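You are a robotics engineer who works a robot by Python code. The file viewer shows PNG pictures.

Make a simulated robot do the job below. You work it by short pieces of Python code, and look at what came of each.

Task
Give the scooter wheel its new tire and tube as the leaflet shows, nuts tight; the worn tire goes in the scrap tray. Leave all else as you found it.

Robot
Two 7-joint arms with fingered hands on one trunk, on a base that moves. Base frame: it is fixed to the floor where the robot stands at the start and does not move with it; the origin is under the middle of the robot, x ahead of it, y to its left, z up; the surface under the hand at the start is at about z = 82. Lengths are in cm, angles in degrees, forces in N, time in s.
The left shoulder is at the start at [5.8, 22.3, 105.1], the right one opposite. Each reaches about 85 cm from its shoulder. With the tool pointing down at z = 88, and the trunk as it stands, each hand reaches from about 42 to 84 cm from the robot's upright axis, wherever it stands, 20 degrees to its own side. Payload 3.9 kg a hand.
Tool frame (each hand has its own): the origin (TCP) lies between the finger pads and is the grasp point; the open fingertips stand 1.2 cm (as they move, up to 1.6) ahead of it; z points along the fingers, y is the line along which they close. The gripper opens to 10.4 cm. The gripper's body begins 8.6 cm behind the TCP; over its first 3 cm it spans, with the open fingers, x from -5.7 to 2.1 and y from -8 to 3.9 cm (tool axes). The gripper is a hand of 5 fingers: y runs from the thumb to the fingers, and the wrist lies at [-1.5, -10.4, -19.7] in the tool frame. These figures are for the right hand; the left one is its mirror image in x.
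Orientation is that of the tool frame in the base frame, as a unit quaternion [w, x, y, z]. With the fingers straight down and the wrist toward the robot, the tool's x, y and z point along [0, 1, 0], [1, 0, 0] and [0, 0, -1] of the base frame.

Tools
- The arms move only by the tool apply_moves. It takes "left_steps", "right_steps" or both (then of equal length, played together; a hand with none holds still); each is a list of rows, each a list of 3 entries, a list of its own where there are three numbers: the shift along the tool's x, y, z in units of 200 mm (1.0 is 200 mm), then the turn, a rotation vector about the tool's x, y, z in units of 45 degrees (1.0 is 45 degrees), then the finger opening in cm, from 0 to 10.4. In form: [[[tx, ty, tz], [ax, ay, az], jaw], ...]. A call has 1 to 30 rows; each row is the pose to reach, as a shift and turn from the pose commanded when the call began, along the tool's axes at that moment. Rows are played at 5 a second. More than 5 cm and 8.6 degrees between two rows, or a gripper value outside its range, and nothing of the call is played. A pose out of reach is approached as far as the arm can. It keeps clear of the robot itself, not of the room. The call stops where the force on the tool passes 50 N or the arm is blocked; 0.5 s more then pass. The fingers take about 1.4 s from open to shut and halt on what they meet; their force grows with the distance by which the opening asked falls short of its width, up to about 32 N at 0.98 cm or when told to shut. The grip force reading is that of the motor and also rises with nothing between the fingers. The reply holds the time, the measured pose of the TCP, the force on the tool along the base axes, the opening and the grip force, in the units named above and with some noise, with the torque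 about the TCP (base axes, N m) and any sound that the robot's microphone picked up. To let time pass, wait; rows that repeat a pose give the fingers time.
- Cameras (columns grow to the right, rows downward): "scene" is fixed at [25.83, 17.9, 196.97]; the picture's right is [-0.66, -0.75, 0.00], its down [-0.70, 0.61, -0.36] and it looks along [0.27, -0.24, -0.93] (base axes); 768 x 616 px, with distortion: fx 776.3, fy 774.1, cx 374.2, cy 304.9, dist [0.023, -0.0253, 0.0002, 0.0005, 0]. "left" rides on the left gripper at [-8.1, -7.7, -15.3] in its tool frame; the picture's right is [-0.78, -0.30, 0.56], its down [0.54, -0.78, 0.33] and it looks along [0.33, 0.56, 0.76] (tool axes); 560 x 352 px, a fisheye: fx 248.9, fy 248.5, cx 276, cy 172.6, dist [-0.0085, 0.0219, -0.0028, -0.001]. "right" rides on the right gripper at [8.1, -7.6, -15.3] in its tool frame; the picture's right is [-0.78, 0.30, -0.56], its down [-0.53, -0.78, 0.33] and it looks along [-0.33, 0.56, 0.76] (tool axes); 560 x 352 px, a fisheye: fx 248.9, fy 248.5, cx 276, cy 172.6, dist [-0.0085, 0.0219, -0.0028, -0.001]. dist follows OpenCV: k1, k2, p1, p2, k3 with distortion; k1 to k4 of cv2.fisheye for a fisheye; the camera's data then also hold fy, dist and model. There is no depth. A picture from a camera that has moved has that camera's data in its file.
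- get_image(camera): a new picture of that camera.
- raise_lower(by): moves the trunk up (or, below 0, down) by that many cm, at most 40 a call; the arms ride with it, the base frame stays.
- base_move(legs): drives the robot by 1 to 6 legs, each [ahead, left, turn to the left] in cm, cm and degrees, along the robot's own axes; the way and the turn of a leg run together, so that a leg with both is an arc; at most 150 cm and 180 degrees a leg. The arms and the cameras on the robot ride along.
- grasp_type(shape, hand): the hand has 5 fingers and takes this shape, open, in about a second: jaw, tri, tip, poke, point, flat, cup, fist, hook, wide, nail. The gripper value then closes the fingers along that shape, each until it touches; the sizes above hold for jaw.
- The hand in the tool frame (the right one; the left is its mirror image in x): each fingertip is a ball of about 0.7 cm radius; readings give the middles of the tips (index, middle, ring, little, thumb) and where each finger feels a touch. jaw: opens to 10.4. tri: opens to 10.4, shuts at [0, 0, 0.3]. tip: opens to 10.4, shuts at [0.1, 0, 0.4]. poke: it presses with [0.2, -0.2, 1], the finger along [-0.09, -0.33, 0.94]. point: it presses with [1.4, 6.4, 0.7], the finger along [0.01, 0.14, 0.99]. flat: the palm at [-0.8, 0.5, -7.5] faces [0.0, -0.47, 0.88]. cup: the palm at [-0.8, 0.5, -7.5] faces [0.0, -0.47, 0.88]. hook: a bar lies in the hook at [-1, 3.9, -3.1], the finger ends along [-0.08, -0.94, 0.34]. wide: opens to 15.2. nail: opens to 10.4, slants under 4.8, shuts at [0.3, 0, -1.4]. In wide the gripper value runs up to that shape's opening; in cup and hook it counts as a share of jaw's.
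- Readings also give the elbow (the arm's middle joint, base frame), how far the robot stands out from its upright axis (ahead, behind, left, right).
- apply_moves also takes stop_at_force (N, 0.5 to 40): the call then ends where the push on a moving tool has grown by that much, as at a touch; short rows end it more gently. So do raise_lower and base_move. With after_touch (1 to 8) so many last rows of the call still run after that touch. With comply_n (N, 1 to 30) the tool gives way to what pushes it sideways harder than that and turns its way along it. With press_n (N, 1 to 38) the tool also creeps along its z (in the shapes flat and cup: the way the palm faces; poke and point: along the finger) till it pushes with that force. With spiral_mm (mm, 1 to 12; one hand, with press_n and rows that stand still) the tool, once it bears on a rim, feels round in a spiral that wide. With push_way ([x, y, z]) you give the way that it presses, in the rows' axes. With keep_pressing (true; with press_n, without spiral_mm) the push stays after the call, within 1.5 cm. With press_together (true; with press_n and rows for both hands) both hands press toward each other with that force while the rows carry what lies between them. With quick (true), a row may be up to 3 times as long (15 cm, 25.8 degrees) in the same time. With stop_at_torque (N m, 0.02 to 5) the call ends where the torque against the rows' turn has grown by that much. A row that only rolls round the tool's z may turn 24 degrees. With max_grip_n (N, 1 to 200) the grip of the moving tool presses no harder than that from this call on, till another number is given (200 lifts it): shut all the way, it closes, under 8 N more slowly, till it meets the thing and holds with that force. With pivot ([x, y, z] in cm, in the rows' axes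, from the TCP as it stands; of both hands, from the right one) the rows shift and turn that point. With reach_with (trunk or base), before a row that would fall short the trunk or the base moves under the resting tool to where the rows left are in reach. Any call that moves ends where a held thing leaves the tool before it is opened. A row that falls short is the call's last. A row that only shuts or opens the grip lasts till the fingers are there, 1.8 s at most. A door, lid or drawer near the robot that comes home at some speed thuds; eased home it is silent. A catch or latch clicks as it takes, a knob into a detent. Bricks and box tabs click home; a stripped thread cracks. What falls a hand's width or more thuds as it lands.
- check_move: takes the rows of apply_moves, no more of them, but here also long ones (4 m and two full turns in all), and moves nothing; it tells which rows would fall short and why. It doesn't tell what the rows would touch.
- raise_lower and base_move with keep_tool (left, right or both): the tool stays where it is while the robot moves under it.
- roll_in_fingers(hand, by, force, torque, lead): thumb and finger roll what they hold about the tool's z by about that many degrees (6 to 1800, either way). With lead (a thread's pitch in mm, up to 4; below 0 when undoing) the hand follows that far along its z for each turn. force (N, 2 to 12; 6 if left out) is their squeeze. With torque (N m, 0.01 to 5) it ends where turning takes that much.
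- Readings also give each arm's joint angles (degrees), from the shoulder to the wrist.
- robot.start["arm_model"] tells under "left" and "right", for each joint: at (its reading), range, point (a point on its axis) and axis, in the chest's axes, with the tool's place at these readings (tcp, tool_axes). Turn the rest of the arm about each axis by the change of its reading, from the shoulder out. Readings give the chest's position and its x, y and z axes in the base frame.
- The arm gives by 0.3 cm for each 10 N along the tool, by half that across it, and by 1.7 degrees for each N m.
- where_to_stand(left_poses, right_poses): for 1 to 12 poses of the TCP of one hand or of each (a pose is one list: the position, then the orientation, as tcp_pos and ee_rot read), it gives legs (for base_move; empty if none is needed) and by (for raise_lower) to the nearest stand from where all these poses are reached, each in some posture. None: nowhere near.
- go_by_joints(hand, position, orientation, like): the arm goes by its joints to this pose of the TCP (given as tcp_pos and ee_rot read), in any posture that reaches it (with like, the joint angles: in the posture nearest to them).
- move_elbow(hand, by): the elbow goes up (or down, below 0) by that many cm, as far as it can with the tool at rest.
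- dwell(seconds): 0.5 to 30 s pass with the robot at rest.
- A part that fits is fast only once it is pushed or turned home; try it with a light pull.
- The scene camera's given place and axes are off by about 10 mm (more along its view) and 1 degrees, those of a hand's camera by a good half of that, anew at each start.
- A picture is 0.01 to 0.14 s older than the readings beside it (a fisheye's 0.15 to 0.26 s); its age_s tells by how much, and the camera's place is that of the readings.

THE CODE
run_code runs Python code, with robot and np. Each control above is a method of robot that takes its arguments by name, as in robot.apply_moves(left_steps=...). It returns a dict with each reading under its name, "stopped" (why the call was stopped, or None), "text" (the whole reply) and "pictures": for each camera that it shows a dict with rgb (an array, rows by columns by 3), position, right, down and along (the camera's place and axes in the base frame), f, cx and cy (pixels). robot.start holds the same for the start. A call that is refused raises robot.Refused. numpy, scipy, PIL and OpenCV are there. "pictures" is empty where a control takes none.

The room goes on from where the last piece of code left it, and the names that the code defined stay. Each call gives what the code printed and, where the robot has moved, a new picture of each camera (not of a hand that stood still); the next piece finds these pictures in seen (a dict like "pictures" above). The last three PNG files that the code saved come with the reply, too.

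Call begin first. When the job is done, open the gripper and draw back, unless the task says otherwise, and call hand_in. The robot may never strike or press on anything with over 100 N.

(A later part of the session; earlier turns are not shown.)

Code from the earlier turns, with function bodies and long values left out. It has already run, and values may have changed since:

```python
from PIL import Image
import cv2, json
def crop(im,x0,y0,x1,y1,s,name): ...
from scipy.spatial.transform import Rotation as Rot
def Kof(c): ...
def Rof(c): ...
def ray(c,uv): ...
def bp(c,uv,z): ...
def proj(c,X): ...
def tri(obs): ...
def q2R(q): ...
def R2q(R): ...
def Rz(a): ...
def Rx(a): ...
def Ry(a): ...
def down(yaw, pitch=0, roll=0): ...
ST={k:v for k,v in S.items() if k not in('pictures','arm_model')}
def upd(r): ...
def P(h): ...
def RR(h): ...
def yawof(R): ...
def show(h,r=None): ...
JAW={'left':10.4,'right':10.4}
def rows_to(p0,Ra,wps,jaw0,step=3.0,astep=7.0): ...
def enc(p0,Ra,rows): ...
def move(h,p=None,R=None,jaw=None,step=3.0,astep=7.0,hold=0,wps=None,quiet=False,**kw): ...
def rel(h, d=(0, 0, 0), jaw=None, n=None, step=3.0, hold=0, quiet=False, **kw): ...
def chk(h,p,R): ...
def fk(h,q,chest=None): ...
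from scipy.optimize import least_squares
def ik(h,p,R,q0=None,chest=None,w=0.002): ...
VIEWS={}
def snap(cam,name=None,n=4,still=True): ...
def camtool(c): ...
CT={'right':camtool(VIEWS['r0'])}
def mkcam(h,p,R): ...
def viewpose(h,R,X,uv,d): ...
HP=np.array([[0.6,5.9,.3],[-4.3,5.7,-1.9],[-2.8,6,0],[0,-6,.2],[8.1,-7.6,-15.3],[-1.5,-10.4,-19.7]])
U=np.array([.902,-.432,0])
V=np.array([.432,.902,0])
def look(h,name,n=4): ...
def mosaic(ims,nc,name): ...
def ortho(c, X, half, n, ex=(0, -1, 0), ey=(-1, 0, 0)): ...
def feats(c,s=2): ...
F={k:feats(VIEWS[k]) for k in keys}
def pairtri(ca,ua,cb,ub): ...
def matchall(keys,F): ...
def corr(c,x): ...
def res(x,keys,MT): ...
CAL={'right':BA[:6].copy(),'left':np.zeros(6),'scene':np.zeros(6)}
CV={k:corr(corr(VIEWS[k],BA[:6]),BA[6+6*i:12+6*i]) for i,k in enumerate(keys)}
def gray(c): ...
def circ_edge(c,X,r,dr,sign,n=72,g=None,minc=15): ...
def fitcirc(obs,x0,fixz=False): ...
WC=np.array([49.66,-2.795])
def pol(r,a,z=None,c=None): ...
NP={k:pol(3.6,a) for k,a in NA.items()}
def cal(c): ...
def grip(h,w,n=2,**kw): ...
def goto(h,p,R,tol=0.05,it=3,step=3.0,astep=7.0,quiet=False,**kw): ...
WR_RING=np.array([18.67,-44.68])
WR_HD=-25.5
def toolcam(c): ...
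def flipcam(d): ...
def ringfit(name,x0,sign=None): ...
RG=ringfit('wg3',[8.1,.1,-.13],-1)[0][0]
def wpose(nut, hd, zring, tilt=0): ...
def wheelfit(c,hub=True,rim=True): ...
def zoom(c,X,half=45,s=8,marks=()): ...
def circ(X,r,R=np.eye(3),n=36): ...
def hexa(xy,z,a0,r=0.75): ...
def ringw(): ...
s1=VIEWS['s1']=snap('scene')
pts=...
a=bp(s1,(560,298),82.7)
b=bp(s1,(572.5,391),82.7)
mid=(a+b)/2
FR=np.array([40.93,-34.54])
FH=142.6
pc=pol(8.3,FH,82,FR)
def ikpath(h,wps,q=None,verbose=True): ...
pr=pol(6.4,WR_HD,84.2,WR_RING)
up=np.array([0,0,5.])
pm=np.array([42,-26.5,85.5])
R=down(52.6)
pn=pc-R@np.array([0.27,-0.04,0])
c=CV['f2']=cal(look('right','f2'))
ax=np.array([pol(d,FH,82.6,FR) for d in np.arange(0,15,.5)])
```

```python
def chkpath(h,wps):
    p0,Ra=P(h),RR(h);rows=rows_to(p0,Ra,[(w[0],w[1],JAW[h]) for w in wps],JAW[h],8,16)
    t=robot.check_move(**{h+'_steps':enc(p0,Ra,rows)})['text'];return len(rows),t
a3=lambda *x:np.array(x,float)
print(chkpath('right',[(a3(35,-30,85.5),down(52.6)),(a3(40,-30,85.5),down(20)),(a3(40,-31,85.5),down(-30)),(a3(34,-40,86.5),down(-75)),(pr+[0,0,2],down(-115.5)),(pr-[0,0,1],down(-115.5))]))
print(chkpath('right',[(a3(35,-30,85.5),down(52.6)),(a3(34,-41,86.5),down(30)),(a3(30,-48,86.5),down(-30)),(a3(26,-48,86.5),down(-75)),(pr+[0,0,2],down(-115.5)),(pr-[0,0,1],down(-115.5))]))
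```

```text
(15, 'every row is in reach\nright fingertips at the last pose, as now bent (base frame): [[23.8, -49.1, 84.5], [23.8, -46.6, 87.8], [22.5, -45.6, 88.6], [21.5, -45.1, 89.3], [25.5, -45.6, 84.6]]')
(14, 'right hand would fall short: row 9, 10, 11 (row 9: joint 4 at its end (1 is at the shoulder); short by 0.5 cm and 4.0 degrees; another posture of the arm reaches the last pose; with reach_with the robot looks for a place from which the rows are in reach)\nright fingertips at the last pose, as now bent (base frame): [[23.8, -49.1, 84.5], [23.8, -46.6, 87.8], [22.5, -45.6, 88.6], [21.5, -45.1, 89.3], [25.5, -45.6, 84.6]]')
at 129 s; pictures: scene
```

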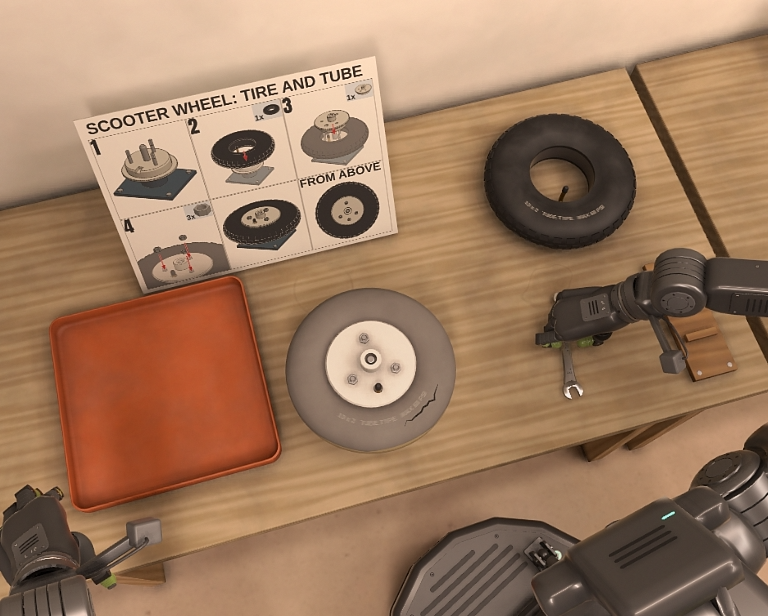

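```python
def touch(h): 
    t=ST['text'];i=t.find(h+'_touch');return t[i:t.find('\n',i)] if i>=0 else 'no touch'
def press(h,f,n=5,jaw=None,**kw):
    if jaw is not None: JAW[h]=jaw
    r=upd(robot.apply_moves(**{h+'_steps':[[[0,0,0],[0,0,0],float(JAW[h])]]*n},press_n=f,**kw));show(h);print(touch(h));return r
rel('right',[-0.05,-0.05,-1.35],step=0.5,hold=1,stop_at_force=3)
press('right',3,6)
press('right',3,6,jaw=0,max_grip_n=6);print(ST['right_fingertips'])
rel('right',[0,0,1.6],step=0.4,hold=3);print(touch('right'),ST['right_fingertips'])
c=CV['f3']=cal(look('right','f3'))
Image.fromarray(zoom(c,P('right'),100,4)).save('a.png')
```

```text
right p [ 34.65 -29.65  81.93] yaw 52.6 z [ 0. -0. -1.] F [-0.2  0.1  0.3] T [0.   0.   0.01] w 2.33 gf 0.2 stop: None
right p [ 34.56 -29.75  81.33] yaw 52.6 z [ 0. -0. -1.] F [ 0.6 -1.5  3.3] T [ 0.02  0.   -0.03] w 2.32 gf 0.1 stop: None
right_touch: [[0.66, 1.38, -0.68], -, -, -, [0.14, -1.99, -0.66]]
right p [ 34.59 -29.73  81.37] yaw 52.6 z [ 0. -0. -1.] F [-0.1  1.3  3.4] T [ 0.03 -0.01  0.  ] w 0.92 gf 4.8 stop: None
right_touch: [[0.45, 0.73, -1.09], -, -, -, [0.33, -0.85, -1.19]]
[[0.39, 1.07, -1.48], [-0.94, -0.41, -5.42], [-2.51, -0.72, -6.11], [-3.61, -0.7, -6.72], [0.23, -1.34, -1.6]]
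right p [ 34.59 -29.59  82.79] yaw 52.6 z [ 0. -0. -1.] F [-0.5  0.  -1. ] T [0.01 0.01 0.  ] w 0.73 gf 5.3 stop: None
right_touch: [[0.13, 0.35, -1.07], -, -, -, [0.24, -0.96, -0.91]] [[0.26, 0.9, -1.4], [-0.9, -0.26, -5.58], [-2.49, -0.5, -6.33], [-3.63, -0.62, -6.82], [0.17, -1.38, -1.48]]
at 135 s; pictures: scene, right, a.png
```

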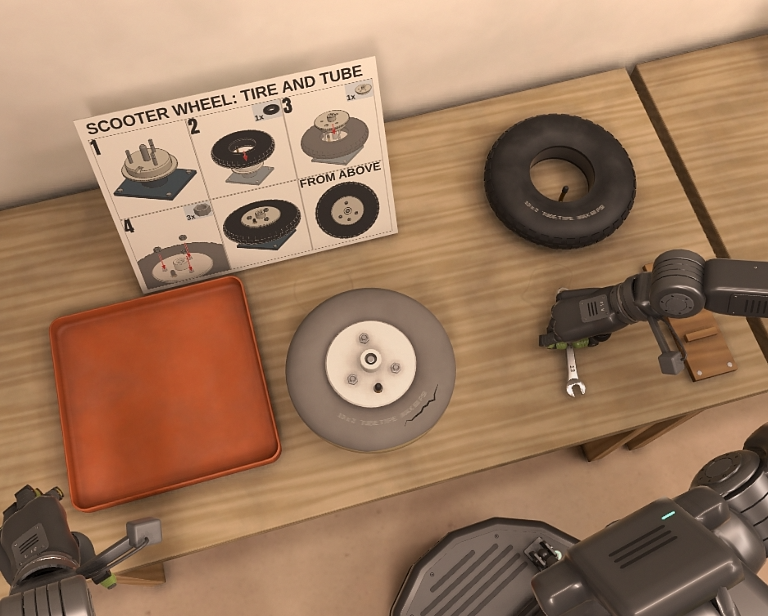

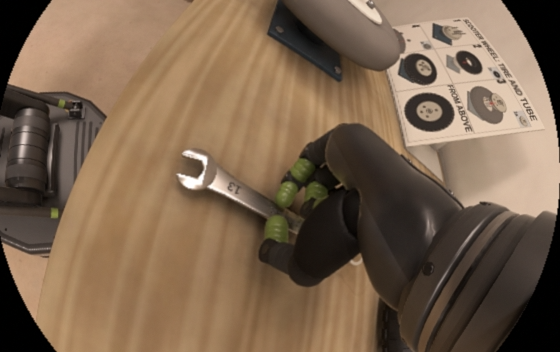

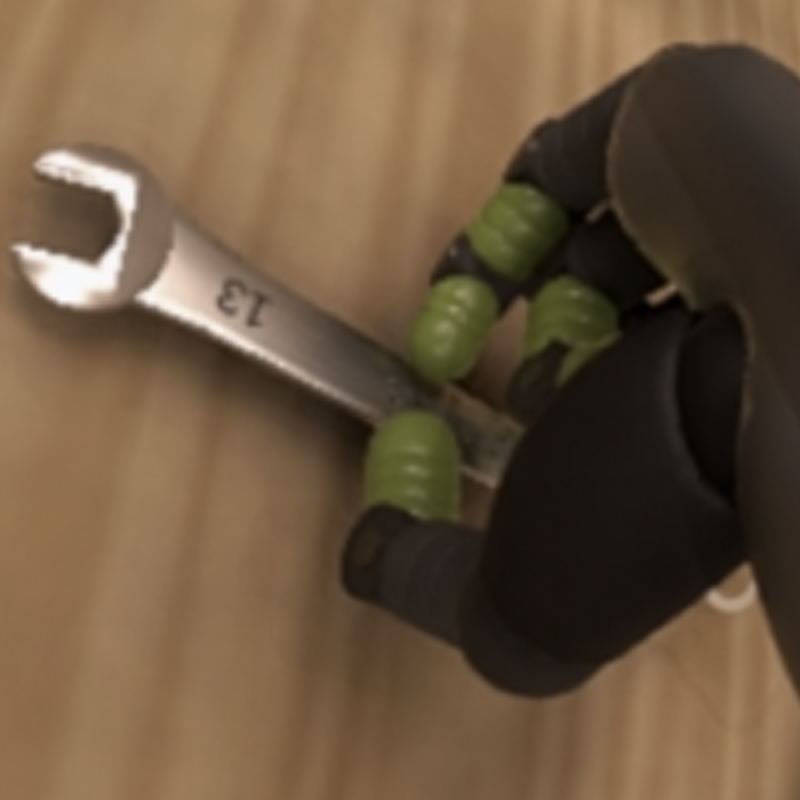

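```python
pr=pol(6.4,WR_HD,0,WR_RING);Rr=down(-115.5);pt=pr-Rr@a3(.25,-.25,0)
r=move('right',wps=[(a3(35,-30,84),down(52.6)),(a3(40,-30,84),down(20)),(a3(40,-31,84.3),down(-30)),(a3(34,-40,85.6),down(-75)),(np.r_[pt[:2],85.4],Rr)],step=2,astep=6,hold=2)
print(touch('right'),ST['right_joint angles'])
c=CV['f4']=cal(snap('right','f4',2))
ax=np.array([pol(d,WR_HD,86.6,WR_RING) for d in np.arange(-2,13.1,.5)])
Image.fromarray(zoom(c,P('right')+RR('right')@a3(2,0,0),110,4,[(ax,(255,0,0))])).save('a.png')
```

```text
right p [ 23.91 -47.53  85.17] yaw -115.4 z [-0.    0.01 -1.  ] F [-0.4 -0.5 -0.7] T [0.01 0.01 0.02] w 0.6 gf 6.2 stop: None
right_touch: [[0.3, 0.47, -0.99], -, -, -, [-0.02, -0.85, -0.84]] [22.8, 116.3, -28.2, 138.1, 82.3, -95.8, 155.1]
at 143 s; pictures: scene, right, a.png
```

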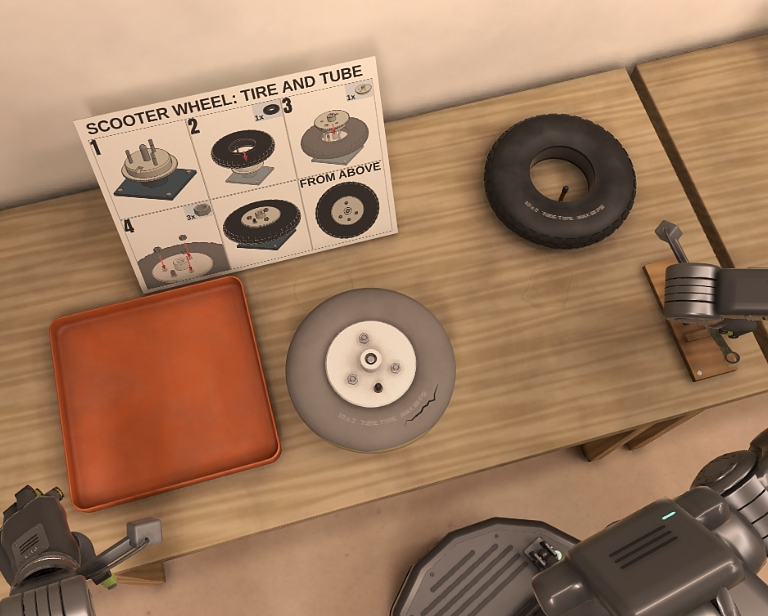

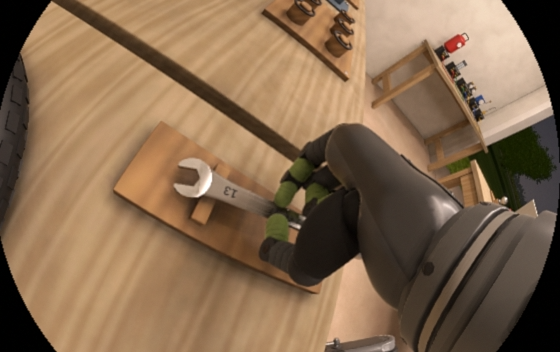

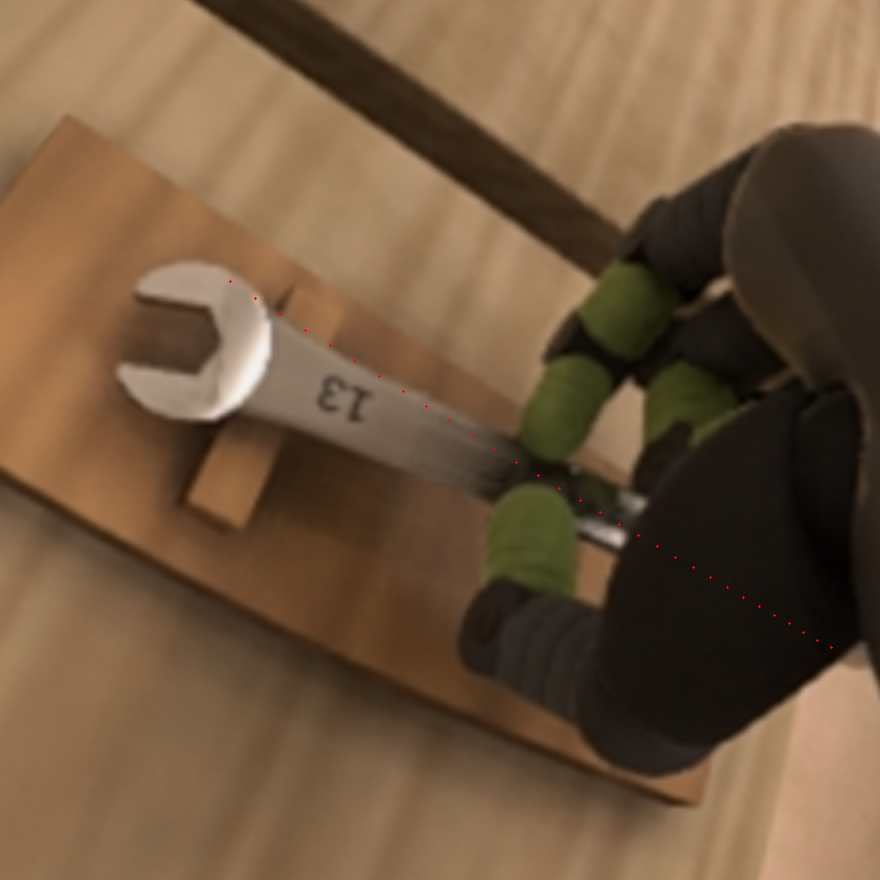

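```python
print(bp(snap('scene',n=1),(731,357),86.5)-a3(-.34,1.39,0),pol(-2,WR_HD,0,WR_RING))
r=move('right',P('right')+[0,0,-1.6],down(-112),step=0.4,hold=2,stop_at_force=2);print(touch('right'))
grip('right',2.6,4);show('right')
rel('right',[0,0,6],step=1.5)
c=CV['f5']=cal(look('right','f5'))
Image.fromarray(ortho(c,pol(5,WR_HD,84.9,WR_RING),11,700,ex=-V,ey=-U)).save('a.png')
```

```text
[ 17.14 -45.65  86.5 ] [ 16.86 -43.82   0.  ]
right p [ 24.12 -47.59  83.8 ] yaw -112.4 z [ 0. -0. -1.] F [-0.6  0.5  0.7] T [ 0.   -0.02 -0.02] w 0.65 gf 5.8 stop: None
right_touch: [[0.23, 0.4, -1.06], -, -, -, [0.03, -0.8, -0.67]]
right p [ 24.12 -47.59  83.82] yaw -112.4 z [ 0. -0. -1.] F [-1.1  0.   0.6] T [-0.02 -0.01 -0.02] w 2.58 gf 0.1 stop: None
right p [ 24.08 -47.64  89.72] yaw -112.0 z [ 0. -0. -1.] F [0.4 0.3 0.3] T [0.03 0.02 0.02] w 2.58 gf 0.1 stop: None
at 148 s; pictures: scene, right, a.png
```

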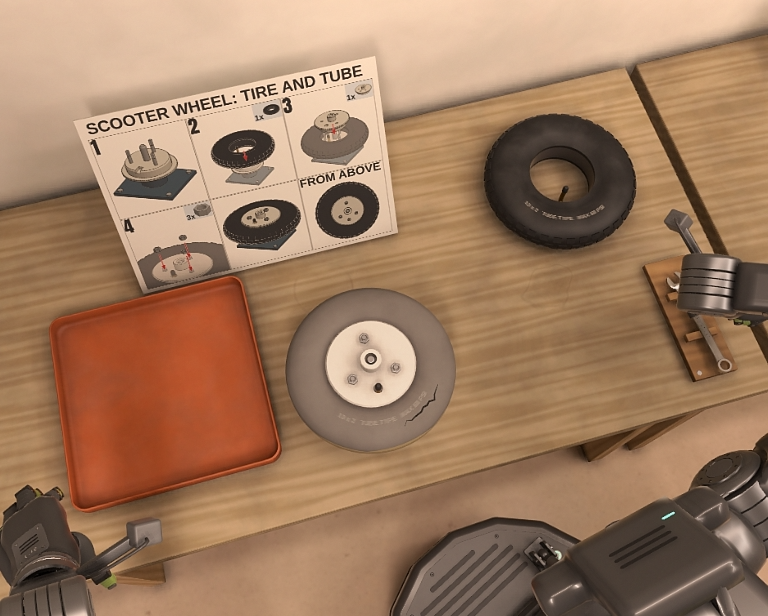

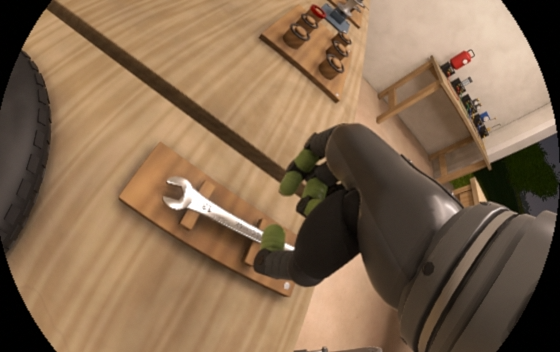

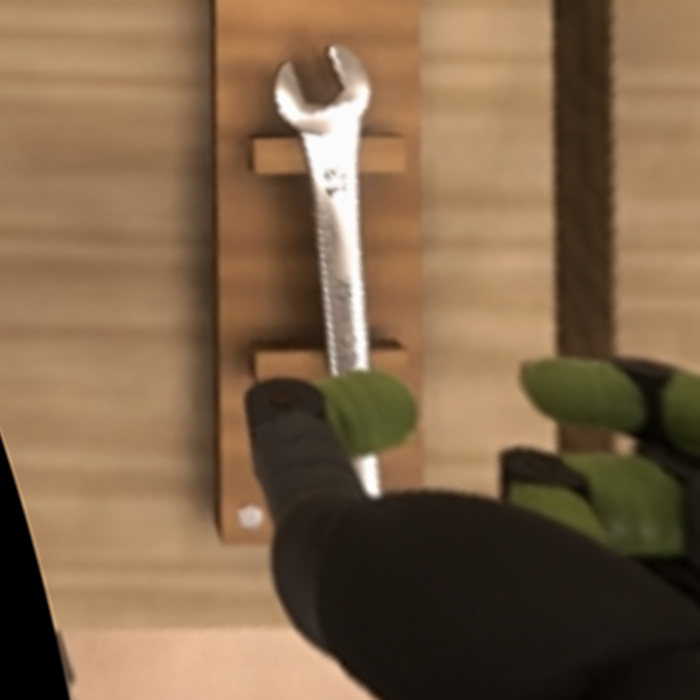

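```python
r=move('right',wps=[(a3(27,-47,94),down(-112)),(a3(36,-42,95),down(-70)),(a3(42,-33,96),down(-20)),(a3(40,-36,97),down(40))])
grip('right',2.6,1,max_grip_n=200)
W=np.r_[WC,92.5];lk=[]
HPL=HP*[-1,1,1]
sel=[(0,0,0,(150,130),27),(-30,0,0,(140,200),25),(-30,15,0,(200,260),27),(0,20,0,(170,260),27),(30,20,0,(150,250),26),(30,0,0,(140,220),24),(60,0,0,(160,190),25),(40,-10,15,(200,180),28),(10,0,20,(140,170),29),(10,0,-20,(170,230),24),(0,0,0,(230,200),30)]
move('left',[52,20,106],down(0))
for i,(yaw,pit,rol,uv,d) in enumerate(sel):
    R=down(-yaw,pit,-rol);p=viewpose('left',R,W,(552-uv[0],uv[1]),d);pts=p+HPL@R.T
    q,e=ik('left',p,R)
    if e>0.3 or pts[:,2].min()<98 or (pts@U-0.58*(pts[:,2]-82)).max()>62: print('skip',i,e,pts[:,2].min());continue
    r=move('left',p,R,quiet=True);look('left','l%d'%(i+1));lk.append('l%d'%(i+1))
    if r['stopped']: print(r['stopped'])
F.update({k:feats(VIEWS[k]) for k in lk});ML=matchall(lk,F)
s=least_squares(res,np.zeros(6+6*len(lk)),args=(lk,ML),max_nfev=25);print(s.x[:6],np.sqrt(np.diag(np.linalg.inv(s.jac.T@s.jac)))[:6],s.x[6:].reshape(-1,6).std(0))
CAL['left']=s.x[:6].copy()
CT['left']=(np.mean([camtool(VIEWS[k])[0] for k in lk],0),Rot.from_matrix([camtool(VIEWS[k])[1] for k in lk]).mean().as_matrix())
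for i,k in enumerate(lk): CV[k]=corr(corr(VIEWS[k],s.x[:6]),s.x[6+6*i:12+6*i])
x=np.r_[WC,94.08,.82]
for dr in(.45,.25,.2): x,e=fitcirc([(CV[k],circ_edge(CV[k],x[:3],x[3],dr,1,36)) for k in lk],x)
y=np.r_[WC,92.11,6.37]
for dr in(.5,.3): y,e=fitcirc([(CV[k],circ_edge(CV[k],y[:3],y[3],dr,-1)) for k in lk],y)
print(x,y)
move('left',[52,22,106],down(0))
```

```text
right p [ 40.06 -35.85  97.03] yaw 40.1 z [ 0.  0. -1.] F [-0.1  0.8 -0.2] T [-0.04 -0.01 -0.01] w 2.58 gf 0.0 stop: None
left p [ 52.19  20.09 105.91] yaw 0.0 z [-0.  0. -1.] F [-0.3  0.   0.2] T [0.01 0.   0.01] w 10.4 gf 0.0 stop: None
[-0.35 -0.14  0.29 -0.33 -0.03  0.25] [0.05 0.04 0.07 0.06 0.07 0.08] [0.05 0.04 0.06 0.06 0.03 0.05]
[49.81 -2.9  94.21  0.82] [49.77 -2.91 92.22  6.37]
left p [ 51.84  21.93 105.84] yaw -0.2 z [-0. -0. -1.] F [ 0.1 -0.4 -0.1] T [-0.02 -0.01  0.  ] w 10.4 gf 0.0 stop: None
at 180 s; pictures: scene, right, left
```

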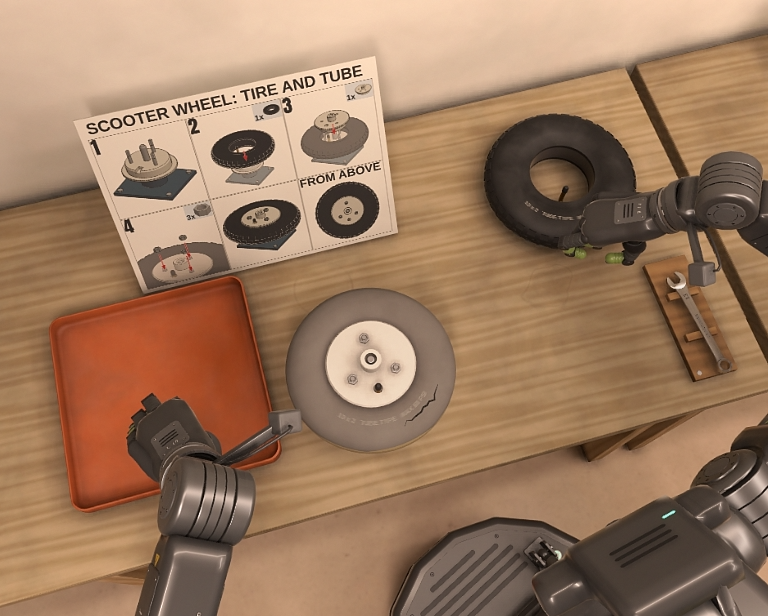

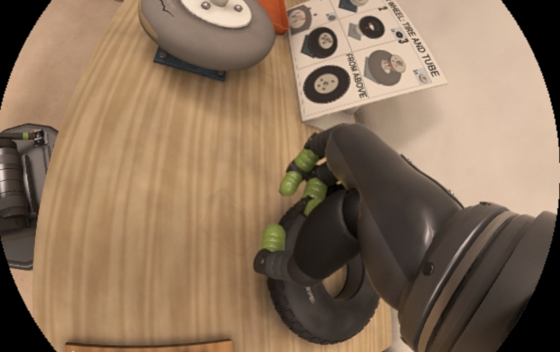

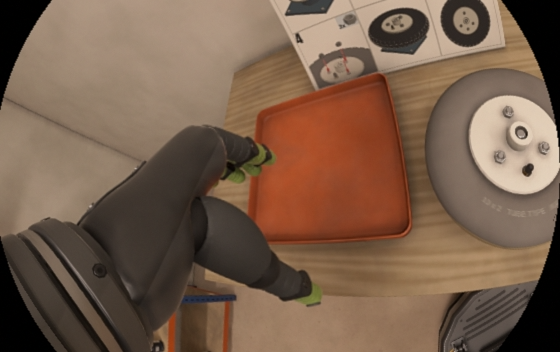

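```python
pR=a3(45,-7,104);Rr=down(0,0,45);pL=a3(56,7,102)
print(ik('right',pR,Rr),ik('left',pL,down(-45)))
move('right',wps=[(a3(44,-25,104),down(20)),(pR,Rr)]);move('left',pL,down(-45))
ims=[]
for sh,w in(('jaw',1.2),('tri',1.2),('tip',1.3),('nail',1.3),('jaw',3),('jaw',7.5)):
    if ST['right_shape']!=sh: upd(robot.grasp_type(shape=sh,hand='right'))
    grip('right',w,3);c=cal(snap('left',n=3));R=RR('right')
    im=ortho(c,P('right')+R@a3(0.3,0,-2.5),5.5,440,ex=R[:,1],ey=R[:,2]).copy();im[320,:]=255;im[:,220]=255;ims.append(im)
mosaic(ims,3,'a.png')
```

```text
(array([ 67.89,  31.23, -20.89, 128.25,  65.24, -96.65,  80.83]), 0.0025466480372088956) (array([123.51,  34.11, -94.66,  89.69, 102.25, -62.71,  12.62]), 0.0012450045340359752)
right p [ 45.15  -6.99 103.72] yaw -0.2 z [ 0.    0.7  -0.71] F [-0.3  0.4 -0.2] T [-0.02 -0.01 -0.03] w 2.58 gf 0.1 stop: None
left p [ 56.2    6.9  102.09] yaw -44.8 z [ 0.   -0.01 -1.  ] F [-0.2  0.  -0.1] T [0.01 0.   0.  ] w 10.4 gf 0.0 stop: None
at 203 s; pictures: scene, right, left, a.png
```

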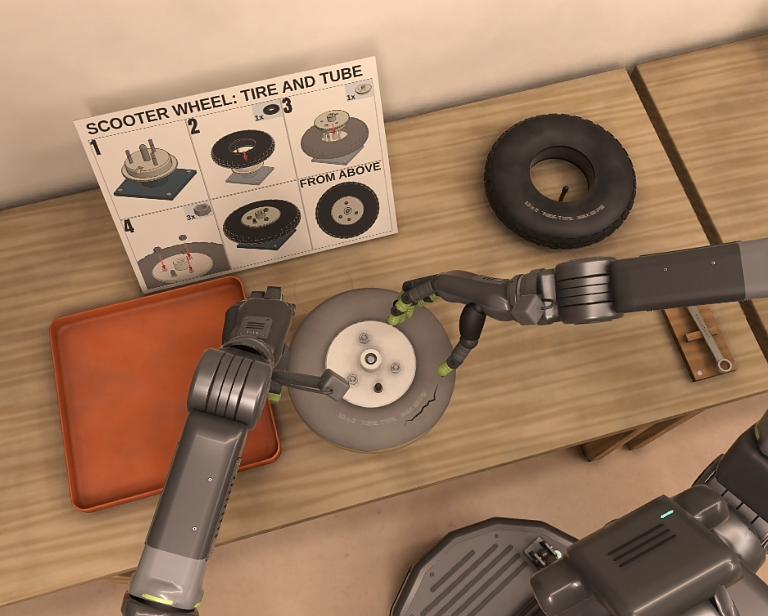

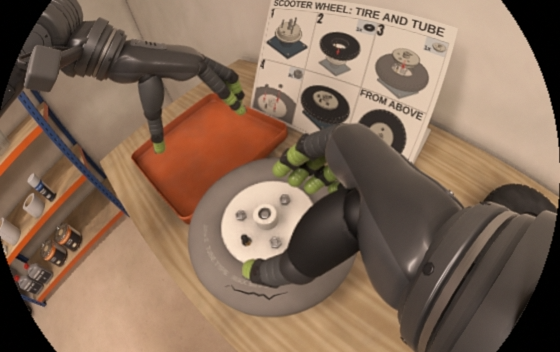

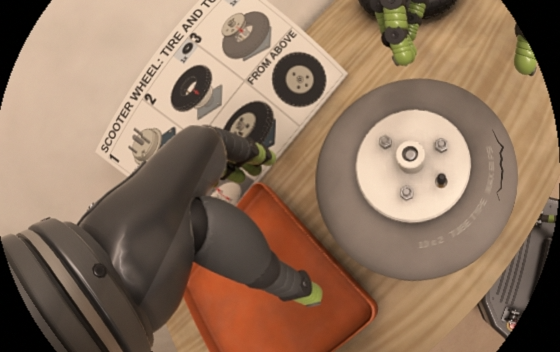

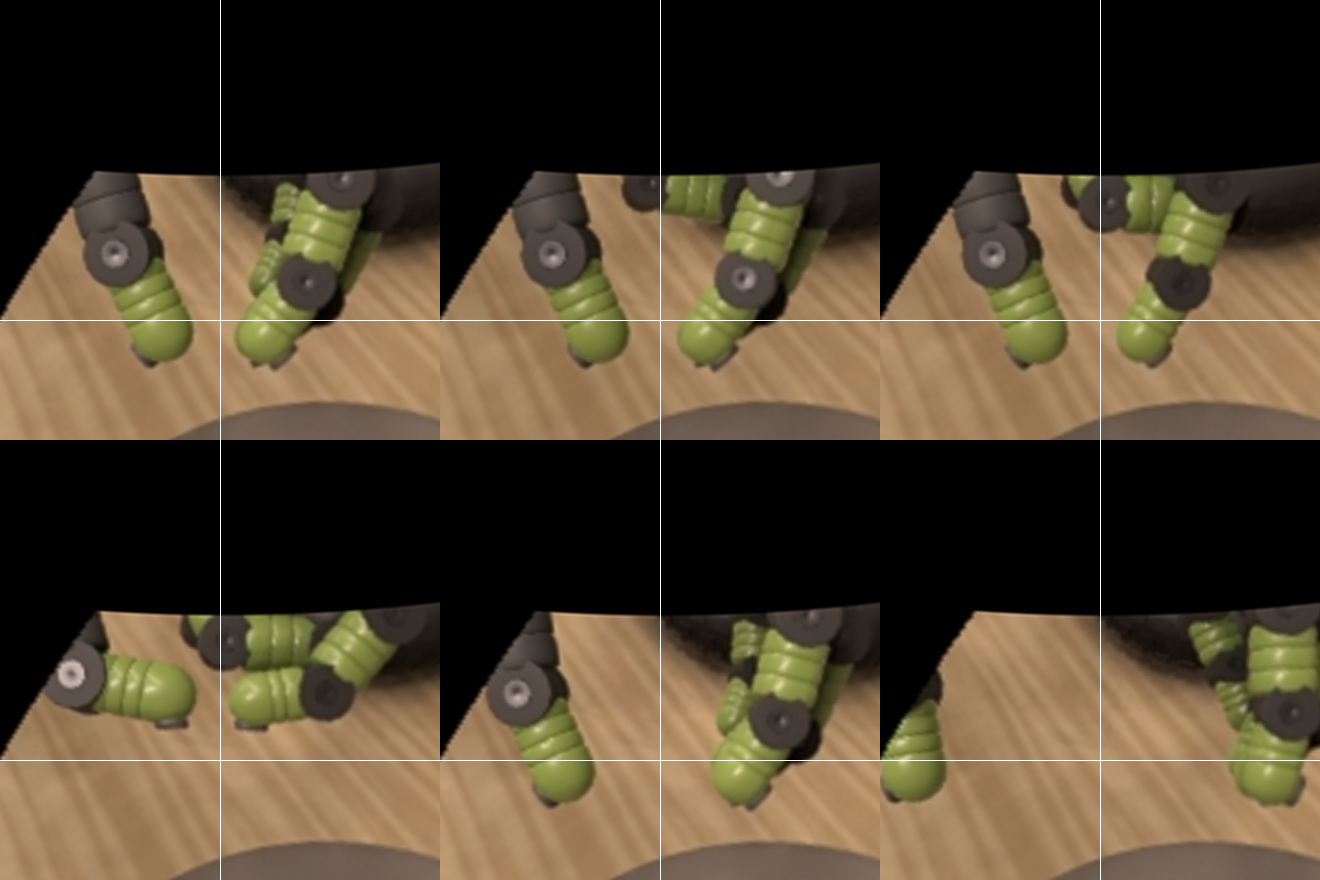

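```python
move('left',[52,26,106],down(0))
upd(robot.grasp_type(shape='tri',hand='right'));grip('right',3.0)
move('right',wps=[(a3(44,-25,104),down(20)),(a3(36,-40,97),down(55)),(a3(29,-46,92),down(70))])
c=CV['g0']=cal(look('right','g0'))
move('right',a3(27,-50,90),down(70));CV['g1']=cal(look('right','g1'))
x=np.r_[16.9,-44.9,85,1.0]
for k in('g0','g1'):
    y=x.copy()
    for dr in(.7,.4,.2): y,e=fitcirc([(CV[k],circ_edge(CV[k],y[:3],y[3],dr,-1))],y,True)
    print(y,e)
mosaic([ortho(CV[k],pol(6,WR_HD,84.87,WR_RING),10,1000,ex=U,ey=-V)[330:700] for k in('g0','g1')],1,'a.png')
```

```text
left p [ 51.99  26.18 106.14] yaw 0.0 z [ 0.  0. -1.] F [-0.2  1.2  0.4] T [ 0.   -0.01  0.01] w 10.4 gf 0.1 stop: None
right p [ 29.12 -46.08  91.65] yaw 70.4 z [ 0.    0.01 -1.  ] F [ 0.3 -0.5 -0.8] T [ 0.01 -0.01 -0.01] w 2.96 gf 0.0 stop: None
right p [ 27.05 -49.99  90.3 ] yaw 69.7 z [ 0. -0. -1.] F [-0.4  0.5  0.2] T [0.   0.   0.01] w 2.96 gf 0.1 stop: None
[ 16.92 -44.84  85.01   1.03] 0.007662224466811529
[ 16.85 -44.72  84.83   1.03] 0.012586027723846871
at 215 s; pictures: scene, right, left, a.png
```

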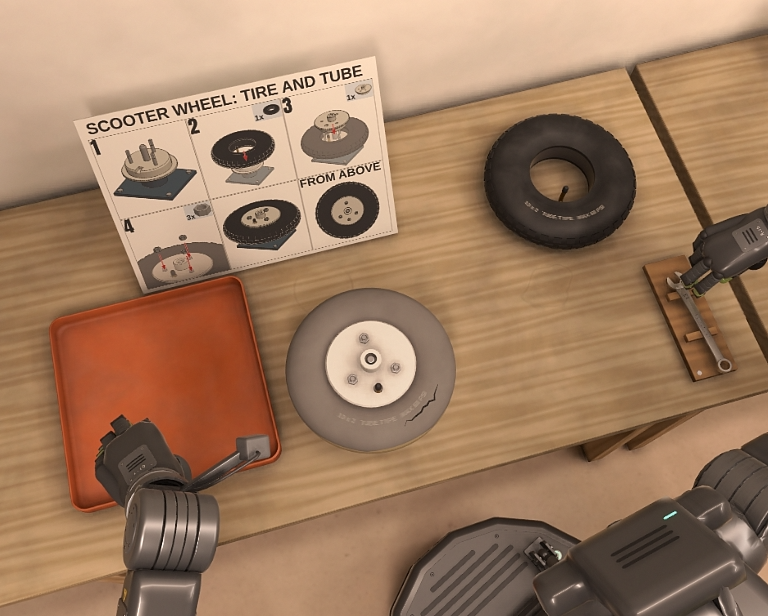

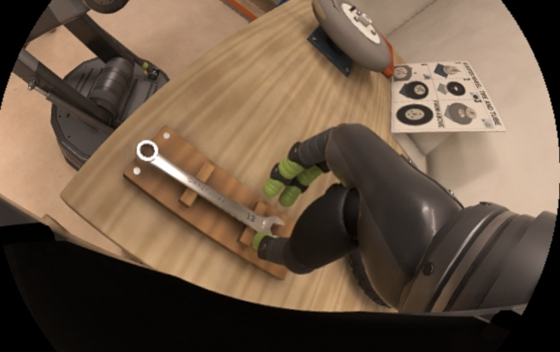

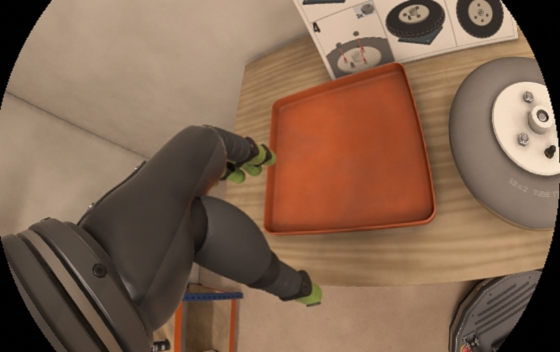

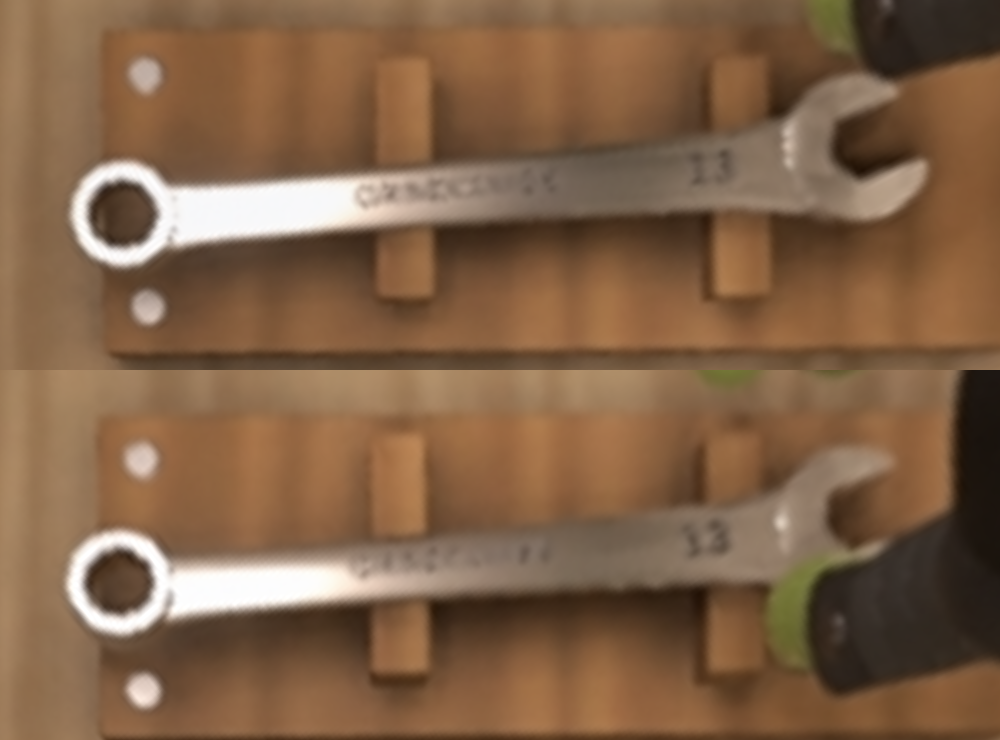

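```python
def fitcirc(obs,x0,fixz=False):
    x0=np.array(x0,float)
    def f(x):
        z=x0[2] if fixz else x[2]
        return np.concatenate([np.linalg.norm(bp(c,e,z)[:,:2]-x[:2],axis=1)-x[3] for c,e in obs if len(e)])
    s=least_squares(f,x0,loss='cauchy',f_scale=0.03);x=s.x.copy()
    if fixz: x[2]=x0[2]
    return x,np.median(np.abs(s.fun))
import re
def touches(h):
    v=ST.get(h+'_touch') if (h+'_touch') in ST['text'] else None
    t=touch(h)
    if t=='no touch': return [None]*5
    return [None if m=='-' else np.array(eval(m)) for m in re.findall(r'\[-?\d[^\[\]]*\]|(?<=[ \[])-(?=[,\]])',t[t.find(':')+1:])]
def avg(h,n=3,sec=0.5):
    T=[];Fm=[];Tq=[];Ft=[]
    for i in range(n):
        upd(robot.dwell(seconds=sec));T.append(touches(h));Fm.append(ST[h+'_mean force']);Tq.append(ST[h+'_wrist_torque']);Ft.append(ST[h+'_fingertips'])
    tt=[None if all(t[k] is None for t in T) else np.mean([t[k] for t in T if t[k] is not None],0) for k in range(5)]
    return dict(F=np.mean(Fm,0),T=np.mean(Tq,0),touch=tt,tips=np.mean(Ft,0))
G_RING=np.array([16.9,-44.8]);G_HD=-20.4;R=down(G_HD+90);th=a3(0,-2.3,0.3)
for nm,X in(('handle',pol(9,G_HD,85,G_RING)),('block',pol(4.05,WR_HD,84.5,WR_RING)+V*1.6)):
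    p=X-R@th+[0,0,0.75]
    goto('right',p+[0,0,1.0],R,tol=.15,quiet=True)
    rel('right',[0,0,-1.8],step=0.08,stop_at_force=1.5)
    a=avg('right',4);print(nm,a['F'],a['tips'][4],a['touch'],'z of touch',None if a['touch'][4] is None else (P('right')+RR('right')@a['touch'][4]))
    rel('right',[0,0,1.8],step=1,quiet=True)
print(ST['right_joint angles'])
```

```text
right p [ 26.08 -45.75  85.84] yaw 69.3 z [-0. -0. -1.] F [ 0.4 -0.7  2.3] T [-0.08  0.03 -0.01] w 2.9 gf 0.1 stop: stopped in row 19 (right hand): the force on the tool changed by as much as was asked; the commanded pose now lies on the row's line, as far along as the tool got
handle [ 0.1  -0.11  1.74] [ 0.06 -2.32  0.29] [None, None, None, None, array([ 0.36, -2.61,  1.24])] z of touch [ 24.86 -48.05  84.64]
right p [ 23.76 -42.86  85.51] yaw 69.7 z [ 0. -0. -1.] F [ 0.5 -0.2  1.1] T [ 0.    0.01 -0.01] w 3.14 gf 0.0 stop: stopped in row 19 (right hand): the force on the tool changed by as much as was asked; the commanded pose now lies on the row's line, as far along as the tool got
block [ 0.07 -0.04  0.19] [ 0.   -2.33  0.22] [None, None, None, None, None] z of touch None
[-34.9, 56.8, 70.0, 121.0, 114.0, -101.7, -58.0]
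at 238 s; pictures: scene, right
```

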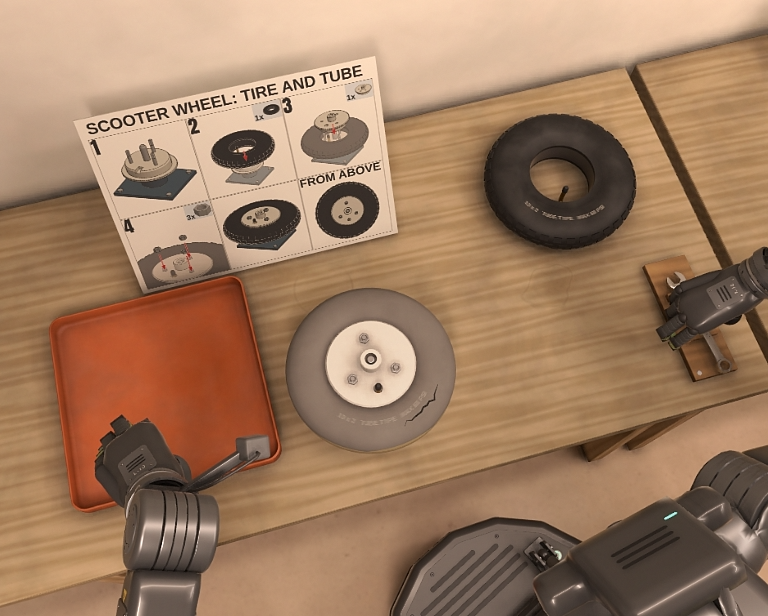

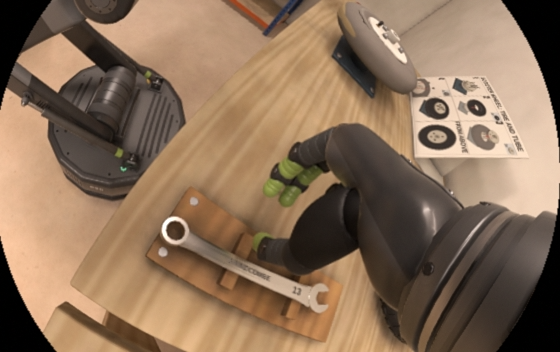

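```python
th=a3(0.2,-2.55,1.2)
for nm,X in(('block',pol(4.05,WR_HD,84.3,WR_RING)+V*1.6),('handle',pol(9.5,G_HD,84.65,G_RING))):
    p=X-R@th
    goto('right',p+[0,0,1.3],R,tol=.15,quiet=True)
    rel('right',[0,0,-1.0],step=0.5,quiet=True)
    press('right',3,10)
    a=avg('right',4);print(nm,P('right'),a['F'],a['tips'][4],a['touch'],'z of touch',None if a['touch'][4] is None else (P('right')+RR('right')@a['touch'][4]))
    rel('right',[0,0,1.8],step=1,quiet=True)
```

```text
right p [ 24.18 -42.64  85.32] yaw 69.9 z [-0.  0. -1.] F [-0.2  0.   3.5] T [-0.06  0.07  0.04] w 2.89 gf 0.0 stop: None
right_touch: [-, -, -, -, [0.37, -2.55, 1.26]]
block [ 24.19 -42.63  85.3 ] [-0.12  0.05  2.7 ] [-0.02 -2.28  0.3 ] [None, None, None, None, array([ 0.41, -2.61,  1.19])] z of touch [ 22.9  -44.94  84.12]
right p [ 26.78 -45.72  85.93] yaw 69.9 z [ 0.  0. -1.] F [ 1.1 -0.8  2. ] T [-0.08  0.03  0.02] w 2.98 gf 0.0 stop: None
right_touch: [-, -, -, -, [0.45, -2.61, 1.18]]
handle [ 26.75 -45.73  85.89] [ 0.17 -0.22  3.  ] [ 0.08 -2.29  0.31] [None, None, None, None, array([ 0.39, -2.57,  1.21])] z of touch [ 25.5  -48.02  84.68]
at 256 s; pictures: scene, right
```

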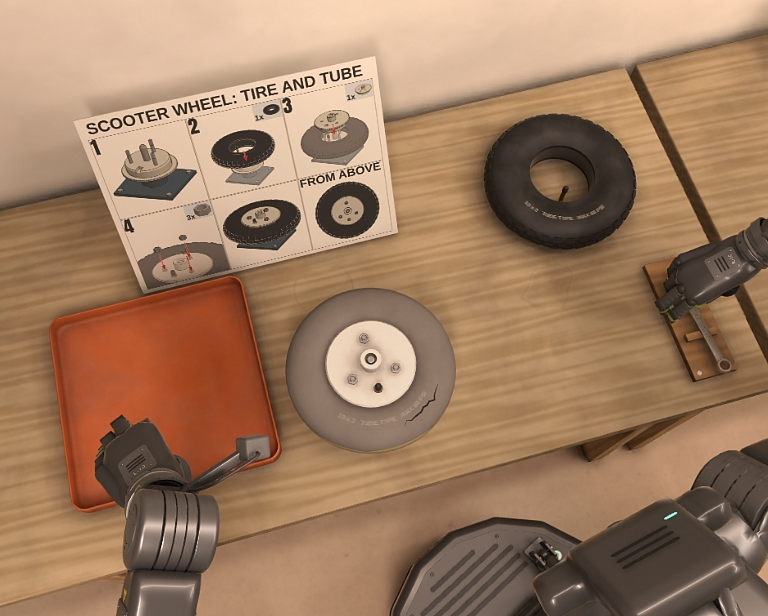

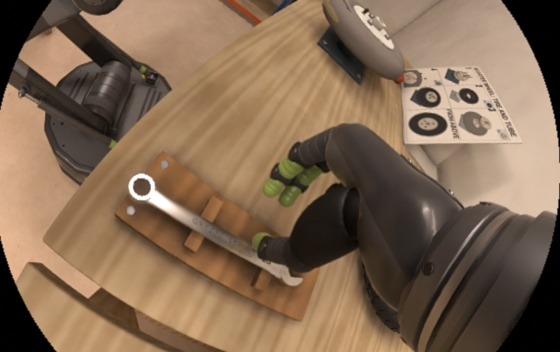

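```python
c=CV['g2']=cal(look('right','g2'));y=np.r_[G_RING,84.85,1.03]
for dr in(.5,.25): y,e=fitcirc([(c,circ_edge(c,y[:3],y[3],dr,-1))],y,True)
print(y,e)
pg=pol(9.85,G_HD,84.72,[16.93,-44.75])
goto('right',pg+[0,0,2.2],R,tol=.15)
move('right',pg,R,step=0.4,hold=2,stop_at_force=4)
dz=pg[2]-P('right')[2]
if abs(dz)>0.06: rel('right',[0,0,dz*.8],hold=3)
grip('right',0,5,max_grip_n=14);a=avg('right',4);show('right');print(a)
WR_PICK=(P('right'),RR('right'))
def ringnow(name='tmp',x0=None,sign=-1,n=3):
    snap('right',name,n);return ringfit(name,RG if x0 is None else x0,sign)[0]
RG=RR('right').T@(y[:3]-P('right'));print(RG);o=ringnow();print(o);RG=o[0]
rel('right',[0,0,0.9],step=.3,hold=2)
for i in range(5):
    upd(robot.dwell(seconds=3));o=ringnow();RG=o[0];print(ST['time'],o,ST['right_gripper_width'],ST['right_gripper_force'],touch('right'))
print(avg('right',4))
```

```text
[ 16.8  -44.66  84.85   1.04] 0.008886699601705073
right p [ 26.04 -48.05  86.92] yaw 69.4 z [ 0.  0. -1.] F [-0.4 -0.1 -0.8] T [0.   0.01 0.03] w 3.09 gf 0.1 stop: None
right p [ 26.24 -48.31  84.83] yaw 69.9 z [-0.   -0.01 -1.  ] F [ 0.2 -0.1 -0.9] T [-0.02 -0.01  0.  ] w 3.09 gf 0.0 stop: None
right p [ 26.2  -48.26  84.68] yaw 70.0 z [-0. -0. -1.] F [ 0.3 -0.5  0.2] T [ 0.01 -0.01 -0.01] w 3.09 gf 0.1 stop: None
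right p [ 26.21 -48.27  84.65] yaw 70.0 z [-0. -0. -1.] F [-0.2 -0.1  0.3] T [ 0.01 -0.01  0.  ] w 0.02 gf 14.4 stop: None
{'F': array([-0.13, -0.26, -0.11]), 'T': array([ 0.01, -0.01,  0.01]), 'touch': [array([ 0.61,  0.1 , -0.33]), None, array([-3.51,  1.58, -3.08]), None, array([-0.02, -0.1 , -0.24])], 'tips': array([[ 0.84,  0.17,  0.35],
       [-1.01,  0.1 ,  0.2 ],
       [-2.54, -0.52, -6.49],
       [-3.66, -0.59, -6.93],
       [ 0.17, -0.45,  0.1 ]])}
[10.08  0.17 -0.21]
(array([10.32,  0.09, -0.21]), np.float64(0.978), np.float64(0.014), 7)
right p [ 26.27 -48.39  85.63] yaw 70.0 z [-0. -0. -1.] F [ 0.3 -0.6 -1.1] T [0.   0.02 0.  ] w 0.02 gf 14.1 stop: None
271.9 (array([ 9.95, -0.36, -0.21]), np.float64(0.625), np.float64(0.009), 6) 0.02 14.3 right_touch: [[0.6, 0.11, -0.32], -, [-3.46, 1.61, -3.11], -, -]
274.9 (array([10.06, -0.81, -0.21]), np.float64(0.775), np.float64(0.016), 15) 0.02 13.6 right_touch: [[0.64, 0.07, -0.31], -, [-3.46, 1.59, -3.12], -, -]
277.9 (array([10.  , -1.12, -0.21]), np.float64(0.701), np.float64(0.031), 23) 0.02 13.5 right_touch: [[0.67, 0.08, -0.34], -, [-3.52, 1.59, -3.04], -, -]
280.9 (array([ 9.97, -1.03, -0.21]), np.float64(0.76), np.float64(0.048), 36) 0.02 14.3 right_touch: [[0.58, 0.06, -0.26], -, [-3.61, 1.6, -3.06], -, -]
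283.9 (array([ 9.79, -0.99, -0.21]), np.float64(0.919), np.float64(0.105), 34) 0.02 14.5 right_touch: [[0.6, 0.08, -0.35], -, [-3.54, 1.54, -3.12], -, -]
{'F': array([ 0.12,  0.04, -0.59]), 'T': array([ 0.02, -0.01,  0.01]), 'touch': [array([ 0.6 ,  0.09, -0.31]), None, array([-3.51,  1.61, -3.07]), None, None], 'tips': array([[ 0.84,  0.17,  0.35],
       [-0.99,  0.1 ,  0.2 ],
       [-2.54, -0.52, -6.49],
       [-3.66, -0.59, -6.93],
       [ 0.19, -0.46,  0.13]])}
at 286 s; pictures: scene, right
```

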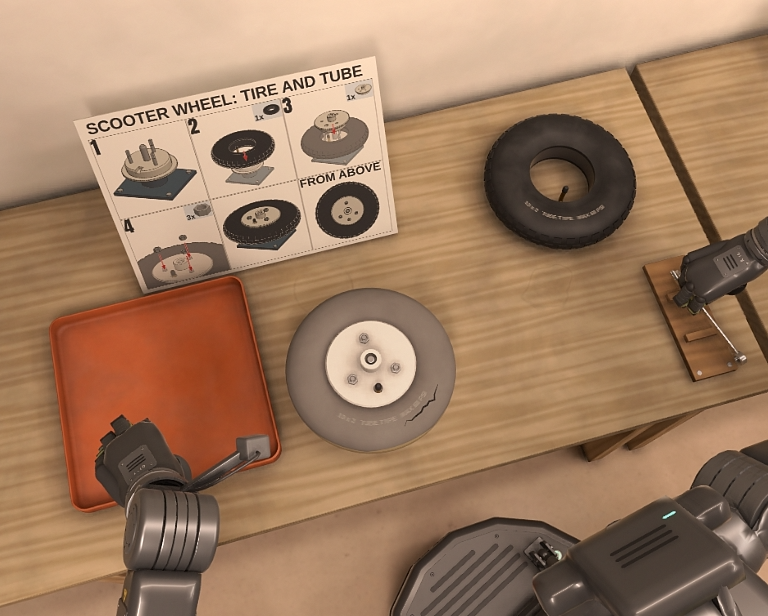

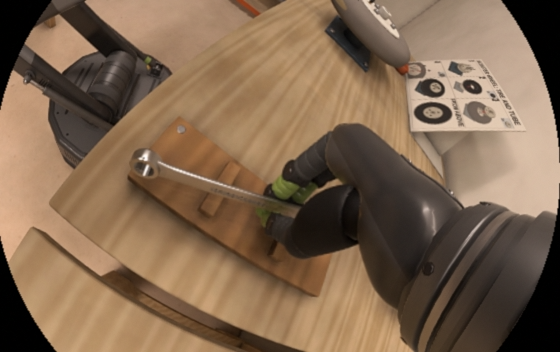

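```python
c=cal(snap('right','h0'));s=snap('scene',n=4)
a=zoom(c,P('right')+RR('right')@a3(5,0,0),90,4)
b=cv2.resize(s['rgb'][250:390,640:768],None,fx=5,fy=5,interpolation=cv2.INTER_CUBIC)
mosaic([a,b],2,'a.png')
```

```text
at 286 s; pictures: a.png
```

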